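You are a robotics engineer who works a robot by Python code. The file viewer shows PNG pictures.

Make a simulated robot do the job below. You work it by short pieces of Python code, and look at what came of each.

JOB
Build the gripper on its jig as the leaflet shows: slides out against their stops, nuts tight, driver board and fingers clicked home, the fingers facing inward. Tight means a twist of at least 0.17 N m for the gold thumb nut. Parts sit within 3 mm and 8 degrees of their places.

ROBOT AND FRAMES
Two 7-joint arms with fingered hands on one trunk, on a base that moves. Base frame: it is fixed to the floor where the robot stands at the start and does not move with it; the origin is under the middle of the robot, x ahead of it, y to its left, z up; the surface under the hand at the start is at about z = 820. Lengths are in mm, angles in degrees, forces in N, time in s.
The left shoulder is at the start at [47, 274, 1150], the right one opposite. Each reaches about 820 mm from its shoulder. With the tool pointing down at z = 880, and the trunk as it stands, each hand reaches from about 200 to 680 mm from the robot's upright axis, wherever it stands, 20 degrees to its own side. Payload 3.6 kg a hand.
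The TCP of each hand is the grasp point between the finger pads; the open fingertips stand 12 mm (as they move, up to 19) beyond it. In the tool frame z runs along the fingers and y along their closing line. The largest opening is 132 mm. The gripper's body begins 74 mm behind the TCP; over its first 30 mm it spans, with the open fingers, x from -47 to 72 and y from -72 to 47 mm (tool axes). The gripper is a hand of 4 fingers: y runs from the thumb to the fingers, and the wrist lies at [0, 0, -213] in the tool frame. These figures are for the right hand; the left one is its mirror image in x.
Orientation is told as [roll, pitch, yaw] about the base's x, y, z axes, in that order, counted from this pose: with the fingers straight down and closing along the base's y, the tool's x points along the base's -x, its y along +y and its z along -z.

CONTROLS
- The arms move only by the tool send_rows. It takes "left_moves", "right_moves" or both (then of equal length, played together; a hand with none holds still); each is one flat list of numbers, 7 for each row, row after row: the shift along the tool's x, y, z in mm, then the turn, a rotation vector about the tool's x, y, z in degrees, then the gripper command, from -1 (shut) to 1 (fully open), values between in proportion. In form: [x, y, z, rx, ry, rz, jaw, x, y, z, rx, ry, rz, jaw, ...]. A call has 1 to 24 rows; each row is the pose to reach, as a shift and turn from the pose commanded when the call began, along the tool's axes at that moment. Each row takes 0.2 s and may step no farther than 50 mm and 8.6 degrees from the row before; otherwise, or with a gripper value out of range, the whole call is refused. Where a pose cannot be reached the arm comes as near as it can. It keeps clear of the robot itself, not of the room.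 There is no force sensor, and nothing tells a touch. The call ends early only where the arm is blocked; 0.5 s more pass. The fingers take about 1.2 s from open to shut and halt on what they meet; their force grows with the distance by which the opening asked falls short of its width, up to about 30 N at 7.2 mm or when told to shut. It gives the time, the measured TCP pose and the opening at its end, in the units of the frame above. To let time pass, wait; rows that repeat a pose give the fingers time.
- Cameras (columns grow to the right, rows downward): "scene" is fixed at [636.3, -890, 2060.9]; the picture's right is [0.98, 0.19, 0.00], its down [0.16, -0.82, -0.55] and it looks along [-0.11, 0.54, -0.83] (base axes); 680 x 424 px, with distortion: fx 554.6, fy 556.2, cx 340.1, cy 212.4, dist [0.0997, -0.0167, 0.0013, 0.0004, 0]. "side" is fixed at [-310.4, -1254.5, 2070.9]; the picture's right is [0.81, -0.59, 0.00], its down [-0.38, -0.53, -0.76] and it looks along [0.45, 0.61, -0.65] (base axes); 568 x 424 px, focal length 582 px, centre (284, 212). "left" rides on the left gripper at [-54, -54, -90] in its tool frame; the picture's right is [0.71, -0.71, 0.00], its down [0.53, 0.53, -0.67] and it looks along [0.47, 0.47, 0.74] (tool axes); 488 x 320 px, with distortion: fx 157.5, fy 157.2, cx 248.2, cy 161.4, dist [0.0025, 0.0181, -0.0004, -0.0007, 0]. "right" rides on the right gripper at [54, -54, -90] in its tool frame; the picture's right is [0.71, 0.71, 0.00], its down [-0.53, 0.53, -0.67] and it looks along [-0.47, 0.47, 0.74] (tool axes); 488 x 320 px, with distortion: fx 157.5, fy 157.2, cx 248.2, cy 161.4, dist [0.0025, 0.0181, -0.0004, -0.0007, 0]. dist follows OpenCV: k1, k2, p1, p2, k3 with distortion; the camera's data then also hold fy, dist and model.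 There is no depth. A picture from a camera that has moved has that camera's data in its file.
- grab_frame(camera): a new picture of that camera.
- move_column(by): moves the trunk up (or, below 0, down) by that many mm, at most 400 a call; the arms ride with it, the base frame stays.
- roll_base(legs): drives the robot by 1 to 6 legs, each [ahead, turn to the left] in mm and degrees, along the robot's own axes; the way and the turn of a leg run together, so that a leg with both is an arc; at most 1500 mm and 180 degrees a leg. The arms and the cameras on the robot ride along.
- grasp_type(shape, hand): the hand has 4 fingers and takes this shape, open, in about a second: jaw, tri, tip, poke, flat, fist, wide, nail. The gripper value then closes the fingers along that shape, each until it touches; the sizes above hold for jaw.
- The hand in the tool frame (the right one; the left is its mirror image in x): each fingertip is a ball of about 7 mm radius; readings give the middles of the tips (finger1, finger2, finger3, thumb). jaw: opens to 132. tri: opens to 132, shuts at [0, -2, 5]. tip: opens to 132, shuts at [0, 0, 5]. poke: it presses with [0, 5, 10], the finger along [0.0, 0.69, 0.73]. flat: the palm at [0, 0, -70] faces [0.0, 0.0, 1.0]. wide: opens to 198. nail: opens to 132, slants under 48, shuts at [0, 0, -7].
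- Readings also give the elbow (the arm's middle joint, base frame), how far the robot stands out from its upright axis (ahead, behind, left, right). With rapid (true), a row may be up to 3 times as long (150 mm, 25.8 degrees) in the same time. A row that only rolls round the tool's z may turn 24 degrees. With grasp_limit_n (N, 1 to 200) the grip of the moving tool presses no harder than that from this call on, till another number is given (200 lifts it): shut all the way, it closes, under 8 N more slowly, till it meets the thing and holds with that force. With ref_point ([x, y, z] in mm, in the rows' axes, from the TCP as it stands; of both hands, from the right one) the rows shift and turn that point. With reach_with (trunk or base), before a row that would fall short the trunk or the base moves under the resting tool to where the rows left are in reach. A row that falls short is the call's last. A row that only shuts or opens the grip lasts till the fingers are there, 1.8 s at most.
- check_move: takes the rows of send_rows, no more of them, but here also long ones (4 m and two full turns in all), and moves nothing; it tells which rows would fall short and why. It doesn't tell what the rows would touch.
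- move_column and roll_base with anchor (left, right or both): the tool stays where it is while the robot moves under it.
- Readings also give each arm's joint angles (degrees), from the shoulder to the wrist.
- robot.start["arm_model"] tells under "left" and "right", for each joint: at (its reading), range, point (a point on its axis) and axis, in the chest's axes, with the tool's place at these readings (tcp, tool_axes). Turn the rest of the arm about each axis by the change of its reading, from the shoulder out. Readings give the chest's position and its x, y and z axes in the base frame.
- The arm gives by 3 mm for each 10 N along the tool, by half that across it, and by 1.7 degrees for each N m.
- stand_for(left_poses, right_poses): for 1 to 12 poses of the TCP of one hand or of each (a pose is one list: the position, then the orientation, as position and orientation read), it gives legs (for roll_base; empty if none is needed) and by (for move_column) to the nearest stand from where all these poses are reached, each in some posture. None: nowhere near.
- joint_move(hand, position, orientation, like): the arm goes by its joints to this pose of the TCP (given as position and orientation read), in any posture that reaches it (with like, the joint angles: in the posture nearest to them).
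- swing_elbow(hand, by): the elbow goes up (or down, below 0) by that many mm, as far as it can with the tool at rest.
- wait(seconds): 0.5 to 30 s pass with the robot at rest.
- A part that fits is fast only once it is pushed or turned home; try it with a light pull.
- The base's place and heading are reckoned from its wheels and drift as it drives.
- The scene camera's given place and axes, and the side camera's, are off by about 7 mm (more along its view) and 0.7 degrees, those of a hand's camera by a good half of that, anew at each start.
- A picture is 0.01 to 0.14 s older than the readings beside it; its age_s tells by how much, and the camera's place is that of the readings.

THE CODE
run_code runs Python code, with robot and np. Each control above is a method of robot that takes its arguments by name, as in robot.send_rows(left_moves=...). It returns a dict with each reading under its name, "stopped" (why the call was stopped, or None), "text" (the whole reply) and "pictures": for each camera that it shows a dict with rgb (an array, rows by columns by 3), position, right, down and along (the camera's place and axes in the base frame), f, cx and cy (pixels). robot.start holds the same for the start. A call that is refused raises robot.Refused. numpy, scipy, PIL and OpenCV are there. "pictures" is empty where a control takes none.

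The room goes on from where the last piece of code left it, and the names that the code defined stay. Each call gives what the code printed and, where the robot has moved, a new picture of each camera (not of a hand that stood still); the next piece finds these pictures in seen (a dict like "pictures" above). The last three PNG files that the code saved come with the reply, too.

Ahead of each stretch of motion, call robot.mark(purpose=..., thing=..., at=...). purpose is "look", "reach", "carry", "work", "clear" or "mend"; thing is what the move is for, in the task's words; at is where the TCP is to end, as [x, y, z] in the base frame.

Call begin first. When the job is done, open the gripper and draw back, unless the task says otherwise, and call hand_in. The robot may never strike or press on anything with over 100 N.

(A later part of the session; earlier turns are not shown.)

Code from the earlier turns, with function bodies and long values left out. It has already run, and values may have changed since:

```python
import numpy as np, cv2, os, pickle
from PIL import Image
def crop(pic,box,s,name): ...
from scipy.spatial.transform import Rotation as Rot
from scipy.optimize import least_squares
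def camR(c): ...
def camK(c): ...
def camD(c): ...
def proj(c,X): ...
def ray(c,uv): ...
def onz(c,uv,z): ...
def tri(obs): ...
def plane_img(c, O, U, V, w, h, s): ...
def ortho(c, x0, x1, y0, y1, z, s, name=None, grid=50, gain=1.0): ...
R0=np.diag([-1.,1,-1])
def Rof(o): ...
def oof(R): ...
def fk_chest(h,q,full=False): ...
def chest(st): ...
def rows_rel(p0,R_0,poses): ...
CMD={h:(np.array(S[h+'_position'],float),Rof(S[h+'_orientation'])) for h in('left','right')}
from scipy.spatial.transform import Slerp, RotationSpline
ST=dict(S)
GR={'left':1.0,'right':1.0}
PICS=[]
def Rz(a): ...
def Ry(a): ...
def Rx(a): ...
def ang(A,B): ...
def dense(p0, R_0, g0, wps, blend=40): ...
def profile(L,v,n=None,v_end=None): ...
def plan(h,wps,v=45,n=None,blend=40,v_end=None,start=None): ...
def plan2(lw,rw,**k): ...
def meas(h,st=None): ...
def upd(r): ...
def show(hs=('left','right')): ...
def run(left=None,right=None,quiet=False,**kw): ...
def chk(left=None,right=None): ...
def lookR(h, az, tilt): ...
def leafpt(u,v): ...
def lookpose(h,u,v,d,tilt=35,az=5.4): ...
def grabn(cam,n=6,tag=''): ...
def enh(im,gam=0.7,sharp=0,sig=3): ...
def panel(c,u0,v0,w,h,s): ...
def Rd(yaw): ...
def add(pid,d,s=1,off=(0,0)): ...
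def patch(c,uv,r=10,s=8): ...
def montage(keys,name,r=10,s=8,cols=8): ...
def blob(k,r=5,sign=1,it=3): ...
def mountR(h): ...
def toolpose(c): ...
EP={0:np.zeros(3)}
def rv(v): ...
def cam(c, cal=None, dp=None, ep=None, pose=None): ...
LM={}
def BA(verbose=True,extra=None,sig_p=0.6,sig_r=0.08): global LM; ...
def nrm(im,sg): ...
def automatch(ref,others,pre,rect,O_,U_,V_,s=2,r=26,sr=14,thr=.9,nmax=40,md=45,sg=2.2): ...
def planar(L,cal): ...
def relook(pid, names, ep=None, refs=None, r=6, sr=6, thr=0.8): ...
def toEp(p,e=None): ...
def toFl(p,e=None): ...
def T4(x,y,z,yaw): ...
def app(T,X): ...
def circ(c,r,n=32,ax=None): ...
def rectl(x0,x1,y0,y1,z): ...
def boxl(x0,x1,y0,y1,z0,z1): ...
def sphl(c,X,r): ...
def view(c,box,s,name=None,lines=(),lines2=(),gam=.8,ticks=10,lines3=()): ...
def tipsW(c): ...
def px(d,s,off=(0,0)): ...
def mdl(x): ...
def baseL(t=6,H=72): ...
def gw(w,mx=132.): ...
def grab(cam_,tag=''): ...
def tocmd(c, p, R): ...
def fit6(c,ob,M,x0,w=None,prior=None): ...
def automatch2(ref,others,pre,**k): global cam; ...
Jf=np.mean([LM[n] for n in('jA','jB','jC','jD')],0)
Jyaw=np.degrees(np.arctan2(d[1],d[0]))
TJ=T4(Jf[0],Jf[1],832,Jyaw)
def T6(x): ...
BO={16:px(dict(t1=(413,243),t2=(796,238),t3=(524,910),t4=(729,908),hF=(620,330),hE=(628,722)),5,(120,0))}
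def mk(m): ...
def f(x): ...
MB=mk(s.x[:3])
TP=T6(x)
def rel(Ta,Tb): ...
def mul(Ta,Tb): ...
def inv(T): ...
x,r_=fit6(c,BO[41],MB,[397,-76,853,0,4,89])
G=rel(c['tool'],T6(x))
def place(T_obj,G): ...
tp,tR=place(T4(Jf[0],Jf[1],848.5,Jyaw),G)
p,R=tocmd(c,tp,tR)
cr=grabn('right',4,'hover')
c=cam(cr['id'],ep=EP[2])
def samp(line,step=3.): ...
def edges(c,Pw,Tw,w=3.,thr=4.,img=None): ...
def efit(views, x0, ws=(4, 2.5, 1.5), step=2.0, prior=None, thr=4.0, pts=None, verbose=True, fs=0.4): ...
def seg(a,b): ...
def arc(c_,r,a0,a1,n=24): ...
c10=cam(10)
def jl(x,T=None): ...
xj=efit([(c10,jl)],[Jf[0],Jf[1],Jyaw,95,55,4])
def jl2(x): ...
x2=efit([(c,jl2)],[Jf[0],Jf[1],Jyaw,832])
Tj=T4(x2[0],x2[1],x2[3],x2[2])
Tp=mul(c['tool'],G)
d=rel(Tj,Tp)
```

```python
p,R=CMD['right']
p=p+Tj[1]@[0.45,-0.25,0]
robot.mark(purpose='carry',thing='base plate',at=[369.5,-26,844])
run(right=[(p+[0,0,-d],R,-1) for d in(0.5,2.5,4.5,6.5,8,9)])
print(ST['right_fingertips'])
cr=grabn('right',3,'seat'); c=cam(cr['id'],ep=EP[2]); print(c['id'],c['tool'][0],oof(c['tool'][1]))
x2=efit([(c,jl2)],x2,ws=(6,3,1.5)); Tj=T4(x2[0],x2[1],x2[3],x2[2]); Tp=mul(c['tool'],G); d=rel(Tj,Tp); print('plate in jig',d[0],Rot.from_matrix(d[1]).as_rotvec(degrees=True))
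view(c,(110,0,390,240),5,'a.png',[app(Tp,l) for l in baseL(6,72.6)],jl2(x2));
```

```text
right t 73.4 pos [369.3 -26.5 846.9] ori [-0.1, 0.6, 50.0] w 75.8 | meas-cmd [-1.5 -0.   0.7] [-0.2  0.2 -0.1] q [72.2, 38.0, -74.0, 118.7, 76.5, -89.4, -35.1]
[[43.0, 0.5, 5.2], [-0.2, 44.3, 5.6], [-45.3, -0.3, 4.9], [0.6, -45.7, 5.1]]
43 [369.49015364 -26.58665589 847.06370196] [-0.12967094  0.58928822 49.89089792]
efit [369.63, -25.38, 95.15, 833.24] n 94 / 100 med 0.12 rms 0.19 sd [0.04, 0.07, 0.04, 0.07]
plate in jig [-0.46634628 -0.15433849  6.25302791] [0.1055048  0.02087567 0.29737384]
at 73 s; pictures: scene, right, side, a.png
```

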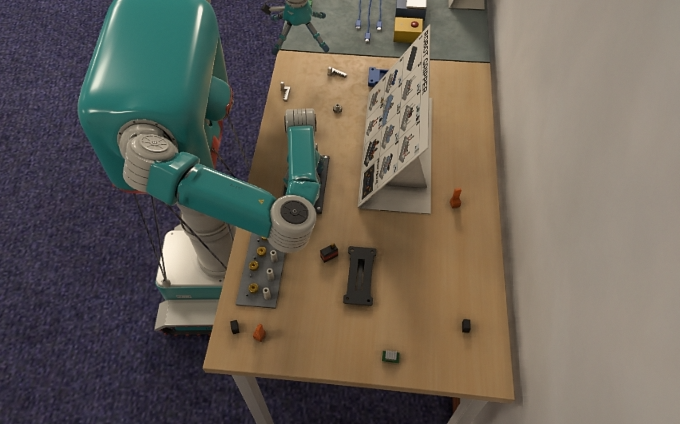

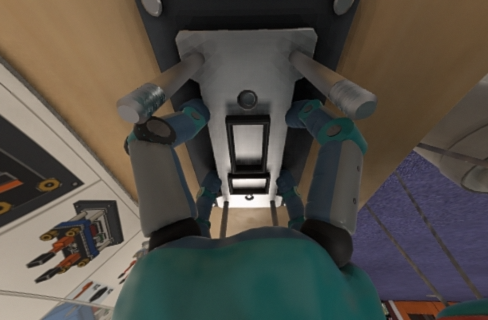

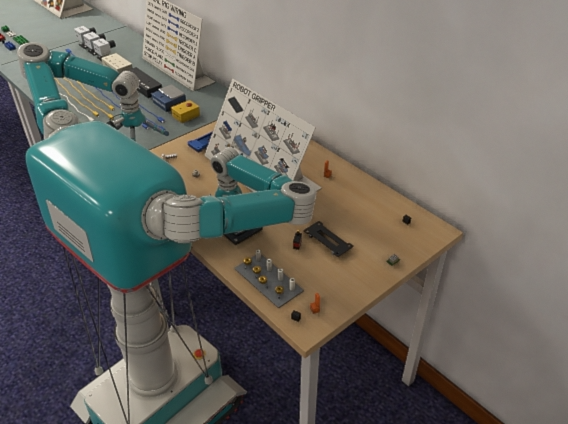

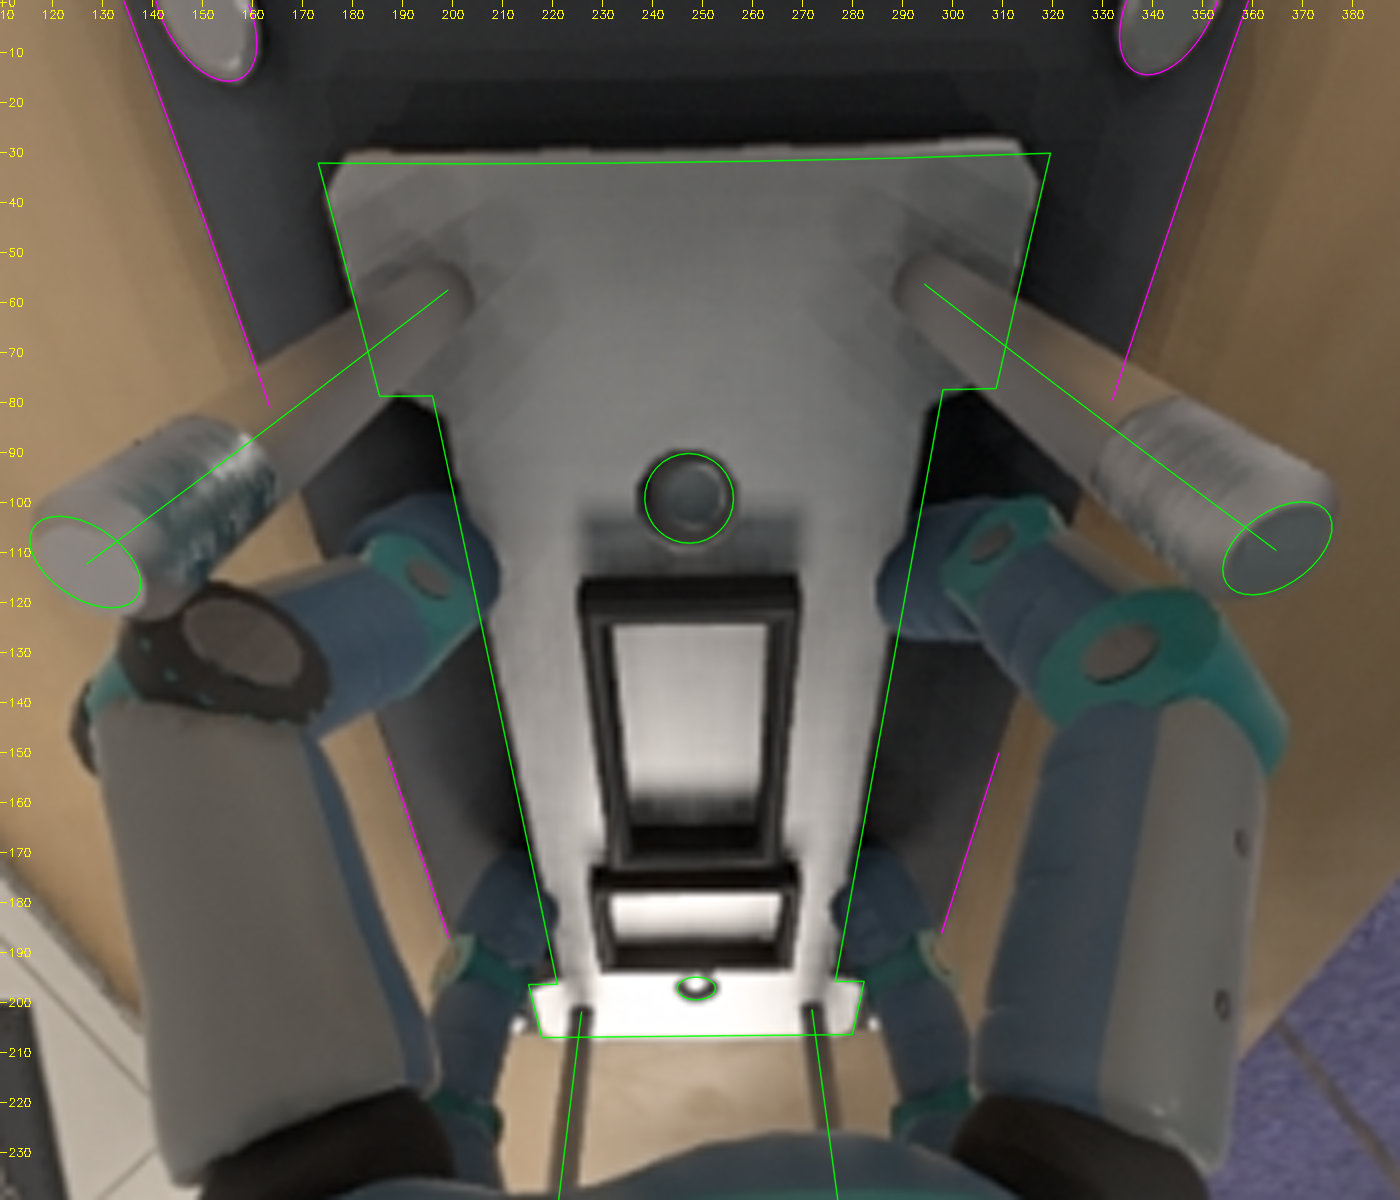

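```python
p,R=CMD['right']
robot.mark(purpose='clear',thing='base plate',at=[370,-26,935])
run(right=[(p+[0,0,-1.5],R,-1),(p+[0,0,-1.5],R,gw(102))])
run(right=plan('right',[(p+[0,0,88],R,gw(102))],v=35))
cr=grabn('right',4,'baseon'); c=cam(cr['id'],ep=EP[2]); print(c['id'],c['tool'][0],oof(c['tool'][1]))
view(c,(140,0,360,220),6,'a.png',[app(T4(Jf[0],Jf[1],834,95.2),l) for l in baseL(6,72.6)],jl(xj));
a=view(cam(24),(0,115,75,170),8); b=view(cam(10),(0,200,75,255),8); Image.fromarray(np.hstack([a,b])).save('b.png')
ortho(cam(12),630,710,-500,-420,826,10,'c.png',grid=10);
```

```text
right t 75.3 pos [370.3 -25.2 845. ] ori [-0.2, 0.4, 50.1] w 104.4 | meas-cmd [-0.5  1.3  0.3] [-0.1  0.   0.1] q [72.0, 37.9, -74.1, 118.5, 76.2, -89.2, -35.3]
right t 76.7 pos [370.2 -27.2 933.2] ori [-0.3, 0.5, 50.1] w 102.1 | meas-cmd [-0.6 -0.7 -1. ] [-0.2 -0.   0.1] q [80.1, 40.5, -65.7, 121.1, 88.9, -95.6, -33.4]
44 [369.80359646 -26.28981179 933.81047743] [-0.22916562  0.49567629 50.0345572 ]
at 77 s; pictures: scene, right, side, a.png, b.png, c.png
```

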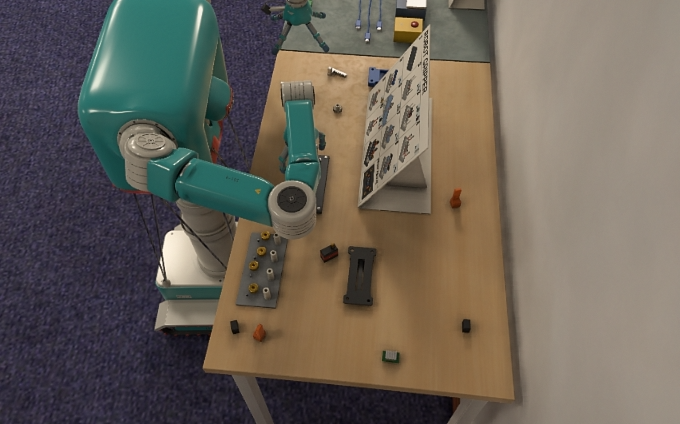

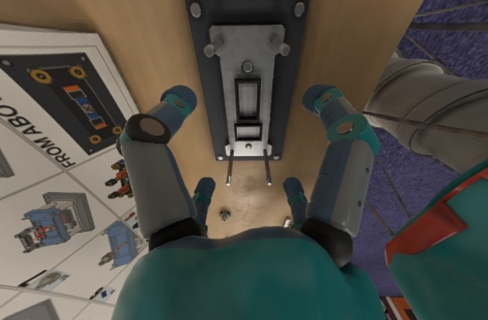

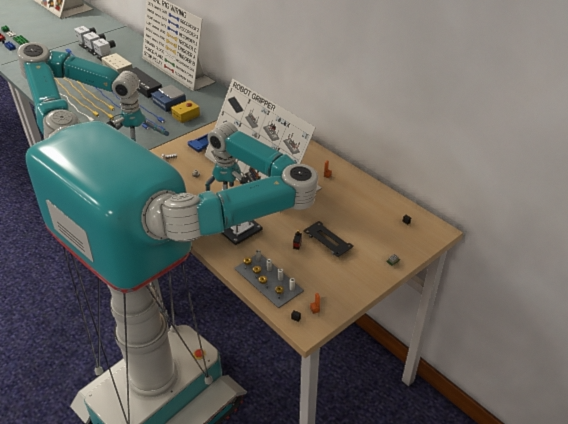

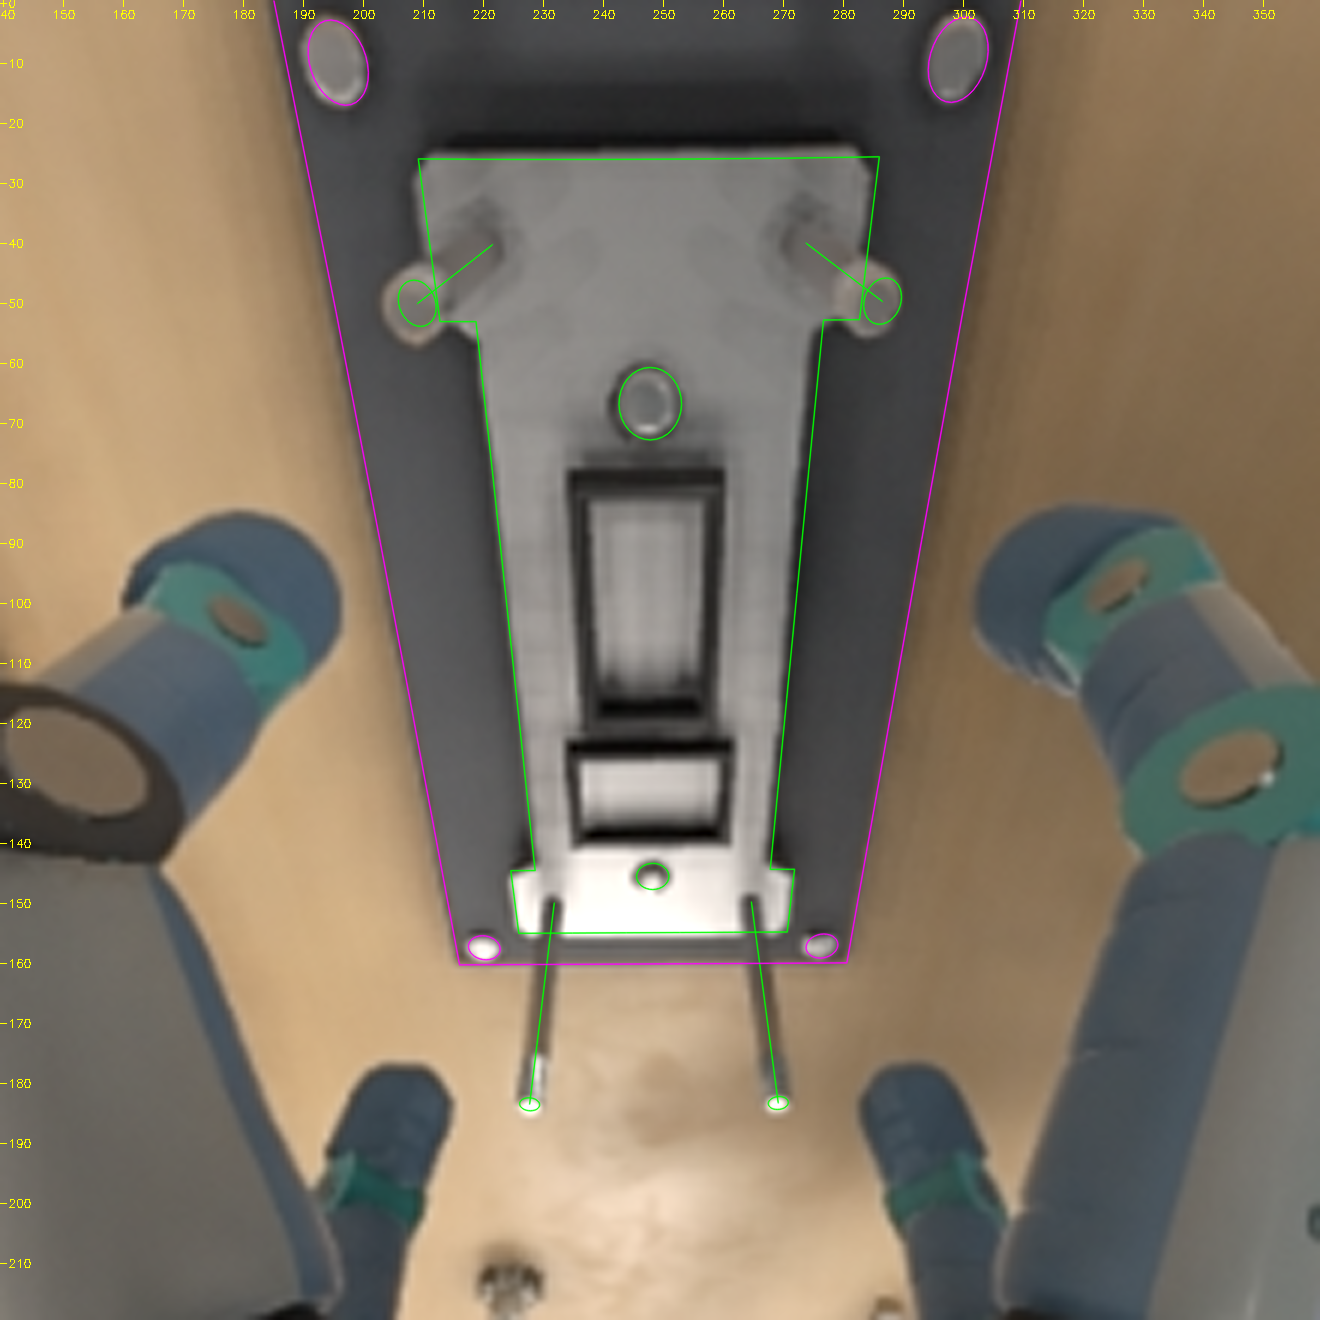

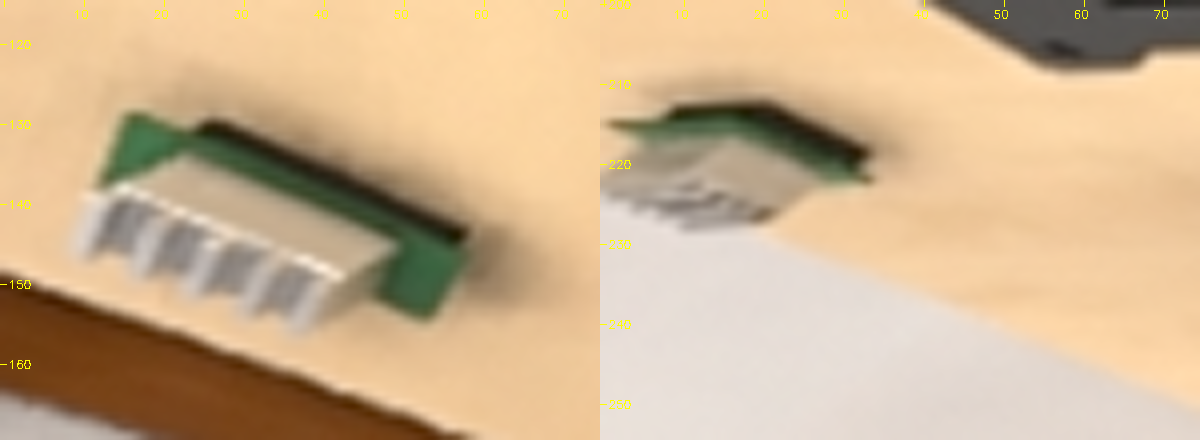

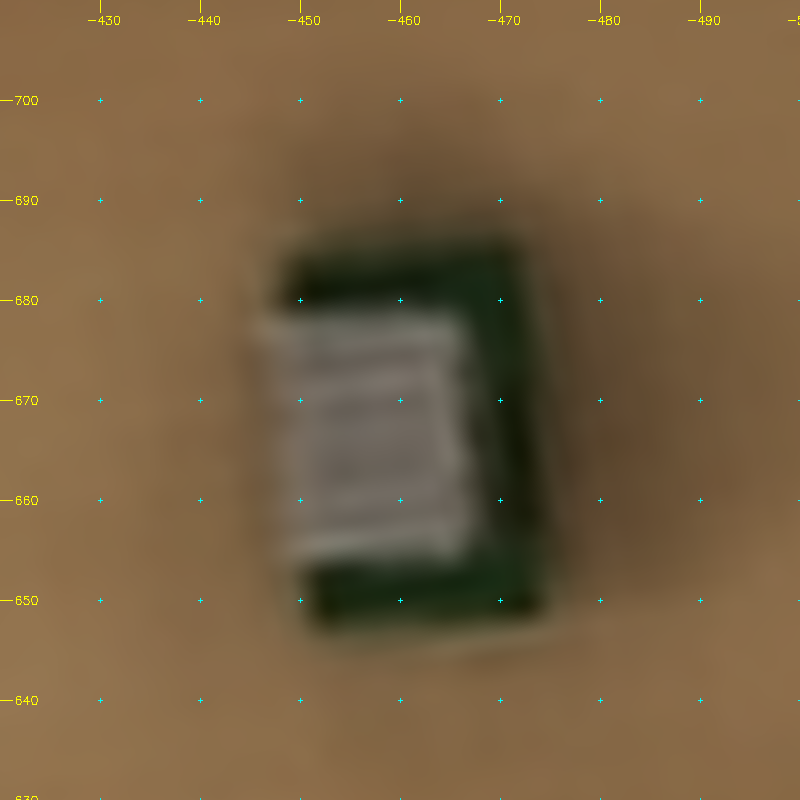

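```python
TA=T4(Jf[0],Jf[1],832,95.25)
pb=toEp([666.5,-464,0])
r=plan('right',[([410,-170,940],Rd(35),gw(95)),(pb+[-25,35,900],Rd(4),gw(70)),(pb+[0,0,878],Rd(4),gw(70))],blend=90)
t=chk(right=r+[(pb+[0,0,838],Rd(4),0)])
if 'every row' in t:
    robot.mark(purpose='reach',thing='driver board',at=[666,-464,840])
    run(right=r,grasp_limit_n=20); print(ST['right_fingertips'])
    cr=grabn('right',4,'board0'); c=cam(cr['id'],ep=EP[2]); print(c['id'],c['tool'][0],oof(c['tool'][1]))
    view(c,(195,70,305,170),12,'a.png');
```

```text
every row is in reach
right t 80.2 pos [ 665.9 -462.7  876.1] ori [0.0, -0.1, 4.1] w 70.4 | meas-cmd [-1.1  1.  -1.9] [ 0.  -0.1  0.1] q [68.4, 62.3, -63.8, 37.3, 89.9, -85.3, -94.6]
[[42.0, 0.0, 4.1], [-0.4, 42.1, 5.2], [-41.7, 0.6, 4.9], [-0.1, -42.3, 4.8]]
45 [ 664.97531675 -463.11872955  876.43371741] [-0.00433581 -0.07580256  3.9744541 ]
at 80 s; pictures: scene, right, side, a.png
```

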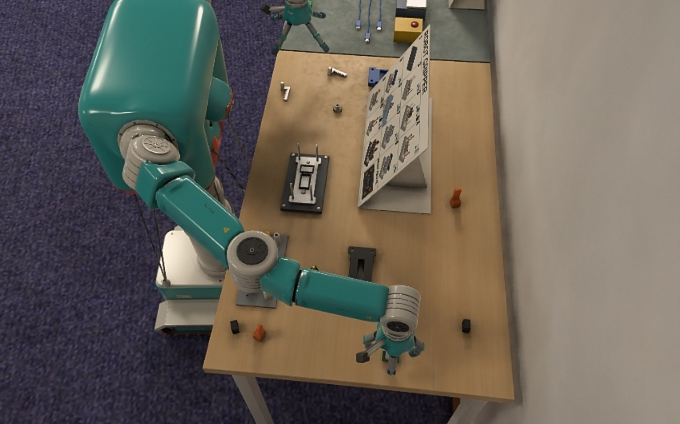

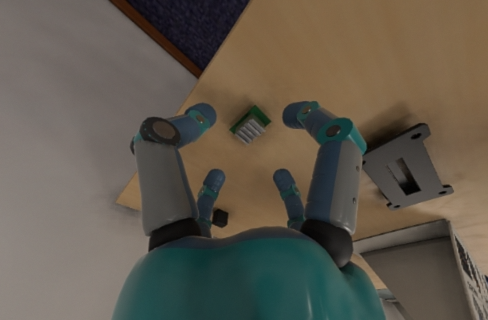

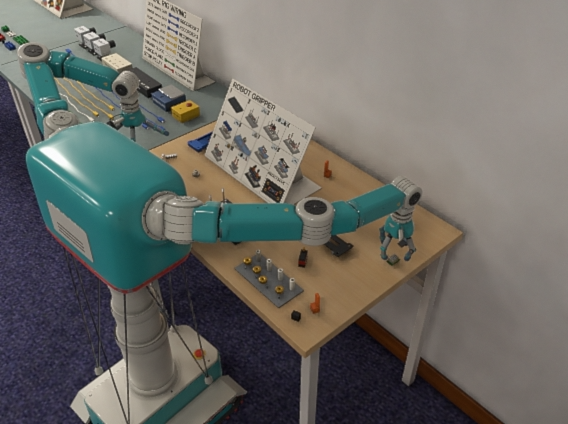

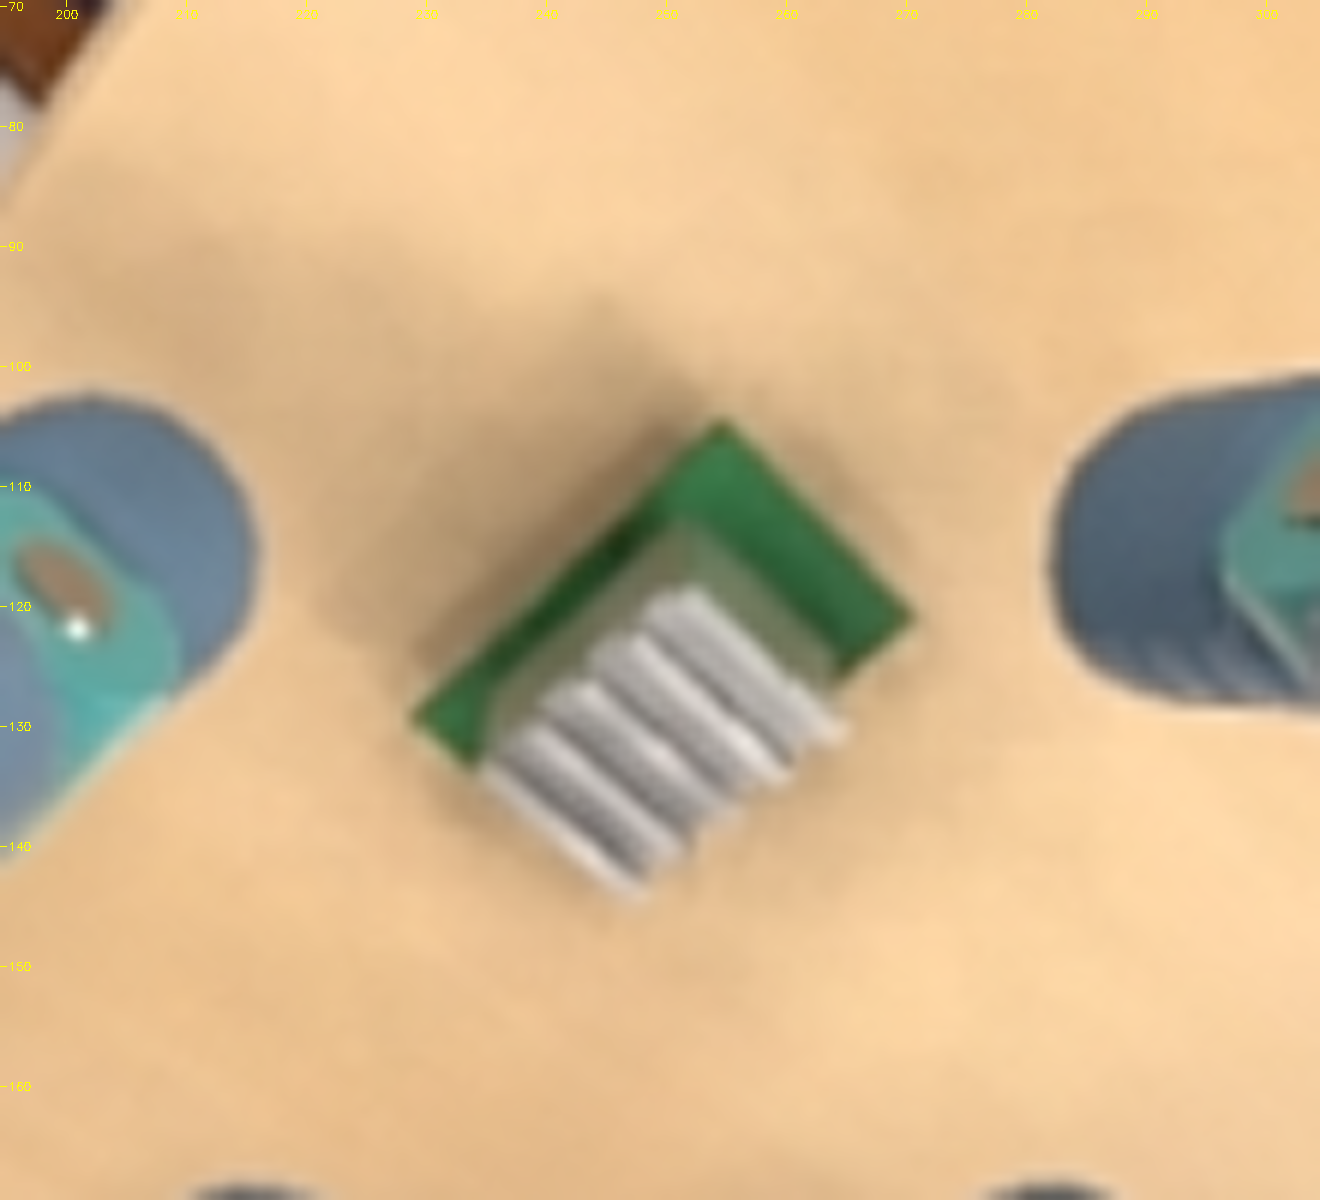

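```python
def F(i): return cam(i,ep=EP[PICS[i].get('ep',0)])
oa=px(dict(a=(722,420),b=(918,618),c=(408,717),h=(684,522),f1=(635,905),f2=(850,735),f3=(478,768)),12,(195,70))
obb=px(dict(b=(133,113),d=(468,247),c=(428,322),h2=(187,153),h3=(400,243),s2=(122,185),s3=(338,278),f4=(306,333),k2=(207,120),k3=(468,232)),8,(0,115))
def bm(x):
    a,b,z,ha,hb,hz,sz,ka,kb=x[3:12]; T=T4(x[0],x[1],820,x[2])
    M=dict(a=[-a,-b,z],b=[-a,b,z],c=[a,-b,z],d=[a,b,z],h=[-ha,-hb,z],h2=[-ha,hb,z],h3=[ha,hb,z],s2=[-ha,hb,sz],s3=[ha,hb,sz],f1=[ha,hb,hz],f2=[-ha,hb,hz],f3=[ha,-hb,hz],f4=[ha,-hb,hz],k2=[-ka,kb,0],k3=[ka,kb,0])
    return {k:app(T,v) for k,v in M.items()}
def f(x):
    M=bm(x); return np.r_[np.ravel([proj(c,M[k])-v for k,v in oa.items()]),np.ravel([proj(F(24),M[k]+x[12:15])-v for k,v in obb.items()]),x[12:15]/np.array([2,2,1])*.4]
s=least_squares(f,[666,-464,4,19,12,8,12,9,20,17,15,9,0,0,0]); print(np.round(s.x,1),np.round(s.fun,1))
xb=s.x
def boardL(x=xb):
    a,b,z,ha,hb,hz,sz,ka,kb=x[3:12]; return [rectl(-a,a,-b,b,z)]+boxl(-ha,ha,-hb,hb,z,hz)
view(c,(195,70,305,170),10,'a.png',[app(T4(xb[0],xb[1],820,xb[2]),l) for l in boardL()]);
```

```text
[ 6.653e+02 -4.613e+02  4.200e+00  1.860e+01  1.240e+01  7.200e+00
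  1.170e+01  9.000e+00  1.970e+01  1.750e+01  1.520e+01  7.600e+00
 -1.000e-01 -2.000e+00 -2.000e-01] [-0.4  0.3  0.1  0.7  0.2  0.2 -0.  -0.8  0.3 -0.6 -0.6 -0.4  0.4  0.4
 -0.6 -0.3 -0.4  1.  -0.2  0.   1.  -0.2  0.5 -0.3 -0.7 -0.   0.6 -0.4
 -0.4  0.2  0.2 -0.1  0.1  0.2 -0.  -0.4 -0.1]
at 80 s; pictures: a.png
```

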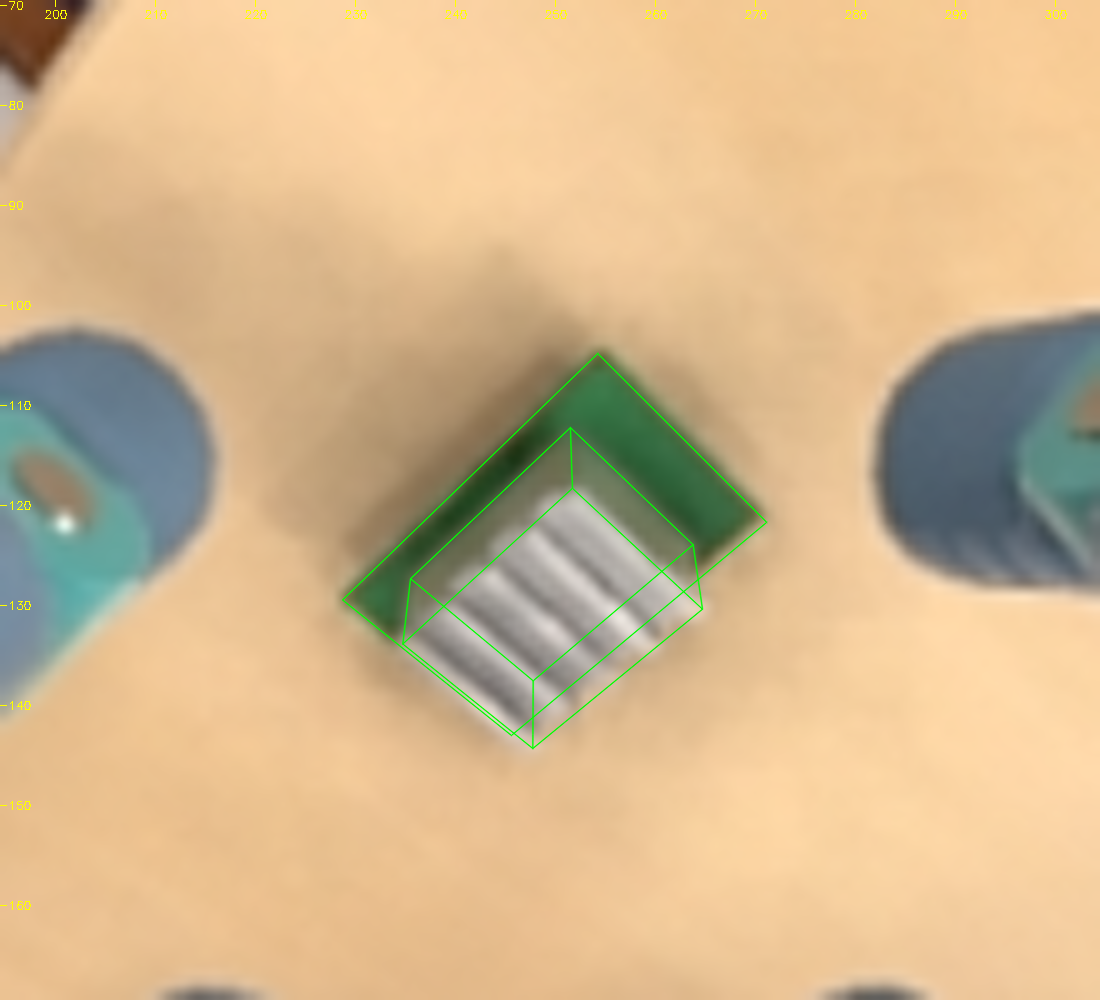

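```python
p=toEp([665.0,-461.6,840.8]); R=Rd(4.3)
p=p+0.5*(c['cmd'][0]-c['tool'][0])*[1,1,0]
run(right=plan('right',[(p+[0,0,15],R,gw(46)),(p,R,gw(44))],v=14,v_end=2)); print(ST['right_fingertips'])
cr=grabn('right',3,'board1'); c=F(cr['id']); print(c['id'],c['tool'][0],oof(c['tool'][1]))
view(c,(195,95,305,195),12,'a.png',[app(T4(xb[0],xb[1],820,xb[2]),l) for l in boardL()],[sphl(c,X,7) for X in tipsW(c)]);
```

```text
right t 81.6 pos [ 665.3 -461.8  839.6] ori [0.0, 0.0, 4.4] w 43.8 | meas-cmd [-1.1 -0.2 -1.2] [0.  0.  0.1] q [65.7, 58.8, -63.3, 33.2, 89.3, -81.9, -96.8]
[[25.7, -0.3, 3.7], [-0.3, 26.9, 3.5], [-25.9, -0.2, 3.5], [0.3, -28.1, 5.2]]
46 [ 665.08719726 -461.55556159  839.32309376] [-0.0381921   0.01893115  4.30813426]
at 82 s; pictures: scene, right, side, a.png
```

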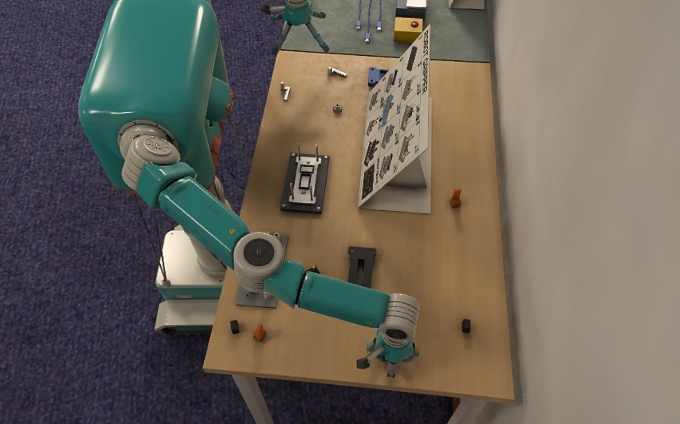

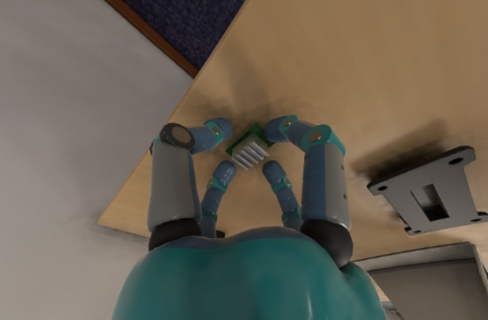

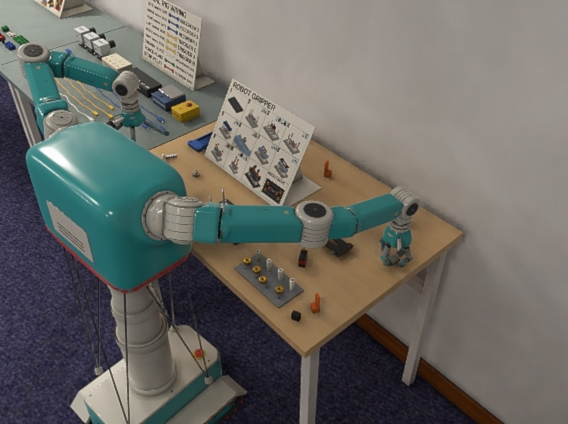

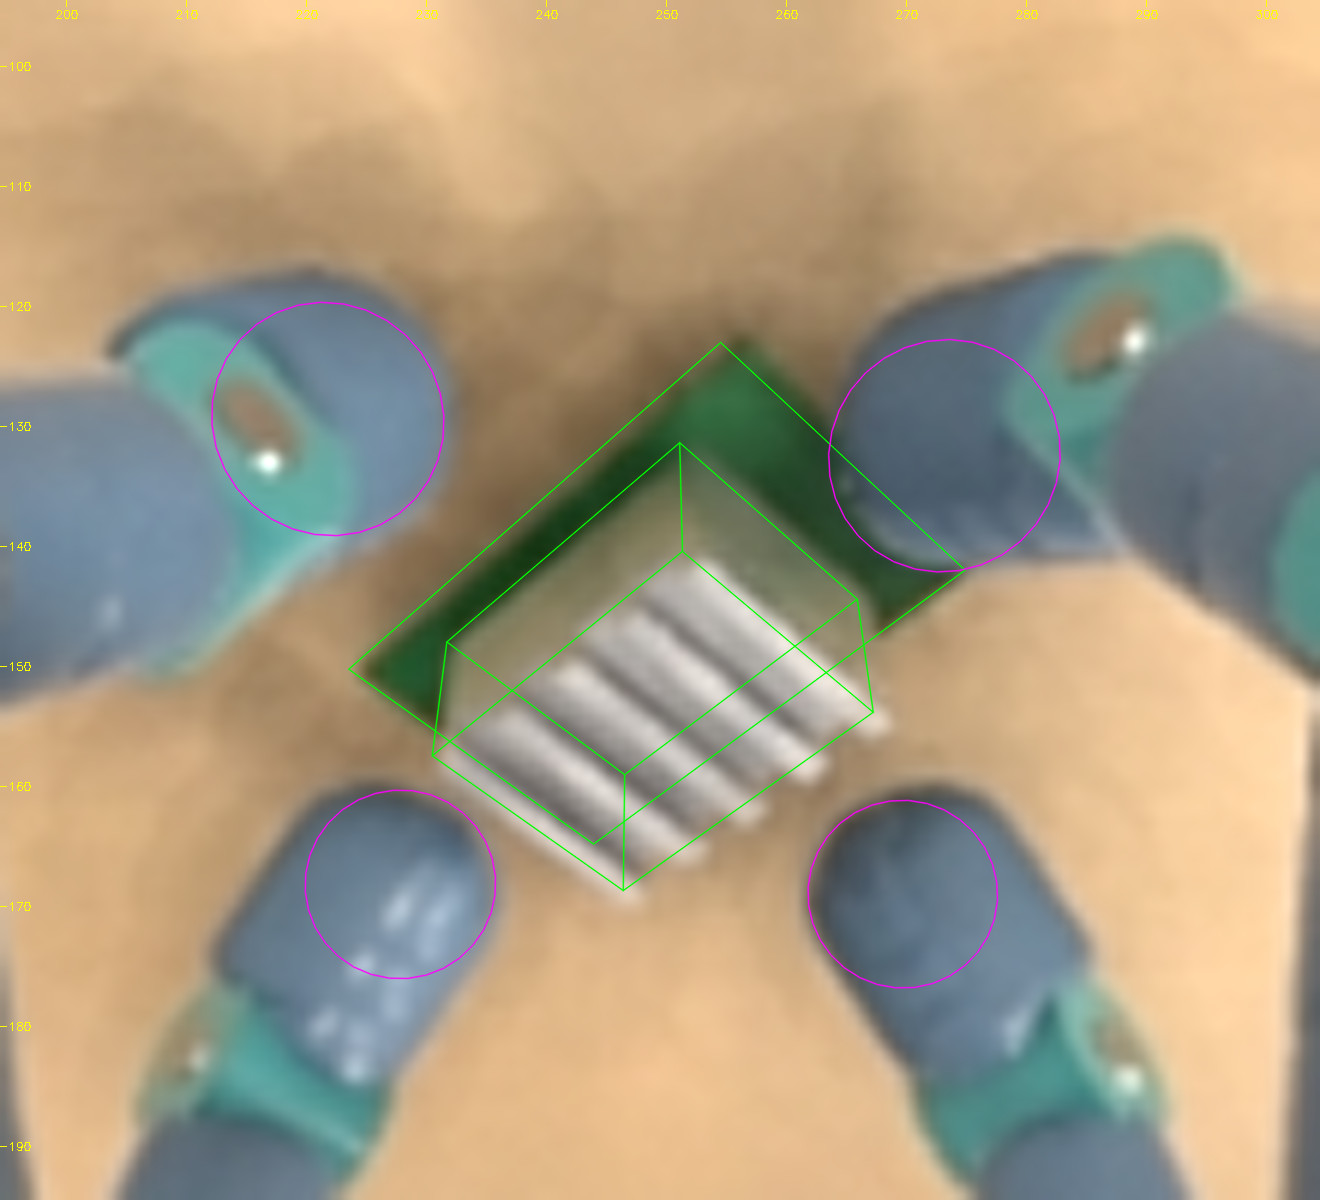

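```python
p,R=CMD['right']; p=p+[-.4,.4,-.8]
run(right=[(p,R,GR['right']),(p,R,-1)],grasp_limit_n=15); print(ST['right_fingertips'])
cr=grab('right','board2')
robot.mark(purpose='carry',thing='driver board',at=[367,7,860])
run(right=plan('right',[(p+[0,0,20],R,-1)],v=12)); print(ST['right_fingertips'])
cr=grabn('right',3,'board3'); c=F(cr['id']); print(c['id'],c['tool'][0],oof(c['tool'][1]))
a=view(F(cr['id']-1),(210,105,290,185),9,None); b=view(c,(210,105,290,185),9,None); Image.fromarray(np.hstack([a,b])).save('a.png')
```

```text
right t 83.3 pos [ 664.8 -461.7  839.5] ori [0.0, -0.1, 4.4] w 20.9 | meas-cmd [-1.2 -0.5 -0.5] [ 0.  -0.1  0.1] q [65.5, 59.0, -63.2, 33.6, 89.3, -81.8, -96.6]
[[20.9, 1.1, 3.5], [0.6, 14.8, 4.7], [-20.8, 0.9, 3.8], [0.2, -14.3, 5.1]]
right t 84.6 pos [ 664.7 -461.7  859.3] ori [0.0, -0.1, 4.4] w 19.7 | meas-cmd [-1.3 -0.5 -0.7] [ 0.  -0.1  0.1] q [66.6, 61.0, -62.7, 36.4, 89.1, -83.9, -95.3]
[[19.0, 0.3, 4.3], [0.2, 14.1, 3.9], [-19.9, 0.2, 4.3], [-0.5, -12.1, 5.1]]
48 [ 664.51206524 -461.87842207  859.63165877] [-0.02006813 -0.08713385  4.32115375]
at 85 s; pictures: scene, right, side, a.png
```

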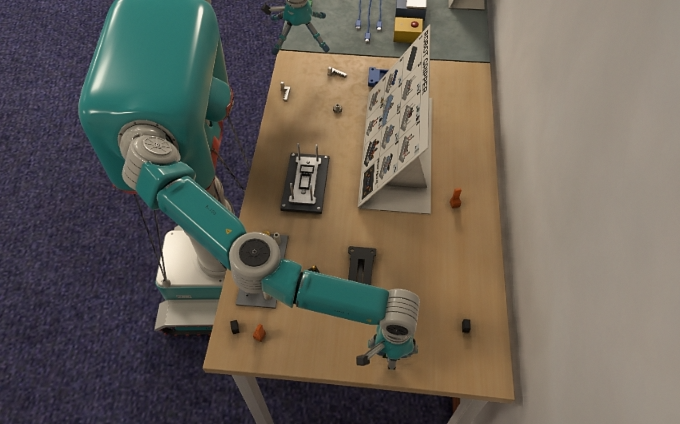

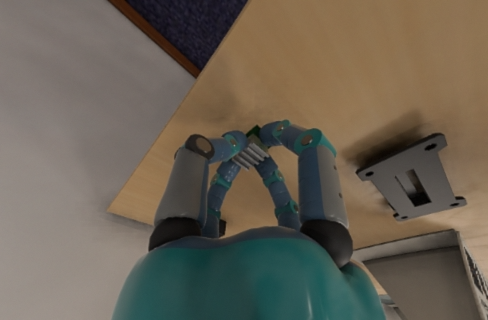

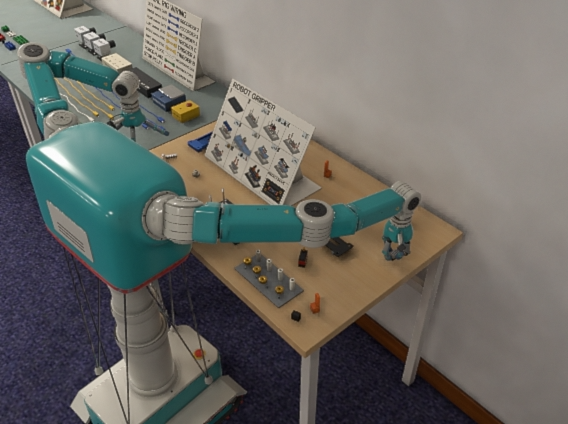

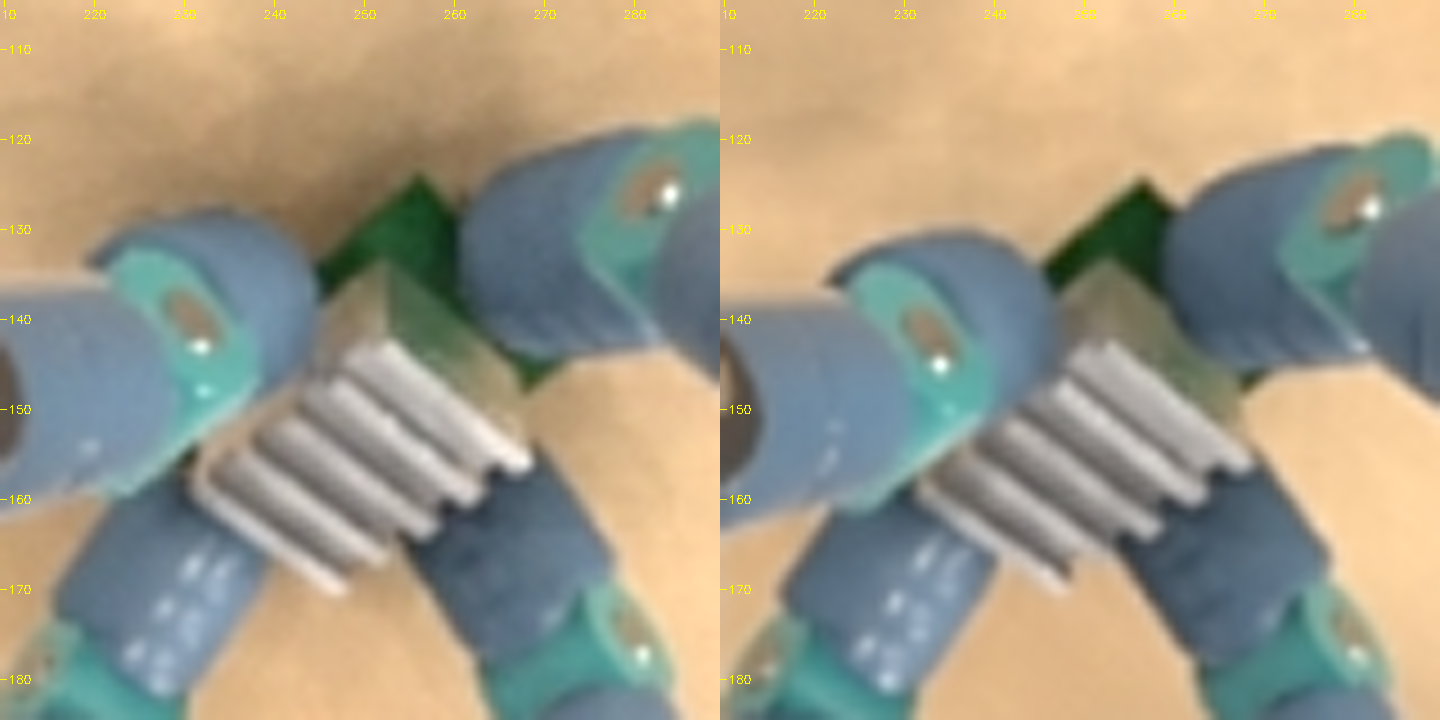

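```python
# pocket geometry from close views of the plate (top edges of the walls)
def frameL(u0,u1,v,z): return [seg([u0,-v,z],[u1,-v,z]),seg([u0,v,z],[u1,v,z]),seg([u0,-v,z],[u0,v,z]),seg([u1,-v,z],[u1,v,z])]
PV={}
for i in(17,19,24,25): 
    x,_=fit6(cam(i),BO[i],MB,[795,-179,821,0,0,-80],prior=np.array([0,0,0,2,2,0])); PV[i]=T6(x)
ims=[]
for i,b in((19,(215,105,285,200)),(25,(190,105,300,200))):
    L=frameL(20.3,45.7,18.7,13)+frameL(-33.7,13.7,13.7,13); L2=frameL(23.3,42.7,15.7,6)+frameL(-30.7,10.7,10.7,6)
    ims.append(view(cam(i),b,9,None,[app(PV[i],l) for l in L],[app(PV[i],l) for l in L2],gam=.55))
Image.fromarray(np.hstack(ims)).save('b.png')
pk=toEp(app(TA,[33,0,0]))
p,R=CMD['right']; Rb=Rd(5.35)
r=plan('right',[(p+[-20,20,50],R,-1),([430,-170,945],Rb,-1),(pk*[1,1,0]+[0,0,945],Rb,-1),(pk*[1,1,0]+[0,0,900],Rb,-1)],v=40,blend=45,v_end=4)
print(len(r)); t=chk(right=r)
if 'every row' in t:
    run(right=r); print(ST['right_fingertips'])
    cr=grabn('right',4,'board4'); c=F(cr['id']); print(c['id'],c['tool'][0],oof(c['tool'][1]))
    TPl=T4(TA[0][0],TA[0][1],834,95.25)
    view(c,(130,0,400,220),5,'a.png',[app(TPl,l) for l in baseL(6,72.6)+frameL(20.3,45.7,18.7,13)],jl(xj));
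```

```text
19
every row is in reach
right t 88.9 pos [362.9   9.2 900.1] ori [0.1, -0.1, 5.2] w 20.4 | meas-cmd [-3.8  2.1  0.1] [ 0.1 -0.1 -0.1] q [79.1, 33.3, -70.3, 116.2, 83.2, -92.7, 13.1]
[[19.0, 0.3, 4.3], [-0.3, 15.3, 4.2], [-19.9, 0.2, 4.3], [0.1, -11.4, 4.1]]
49 [363.09213453   9.60984108 899.55476041] [ 0.09288767 -0.02318427  5.09762344]
at 89 s; pictures: scene, right, side, b.png, a.png
```

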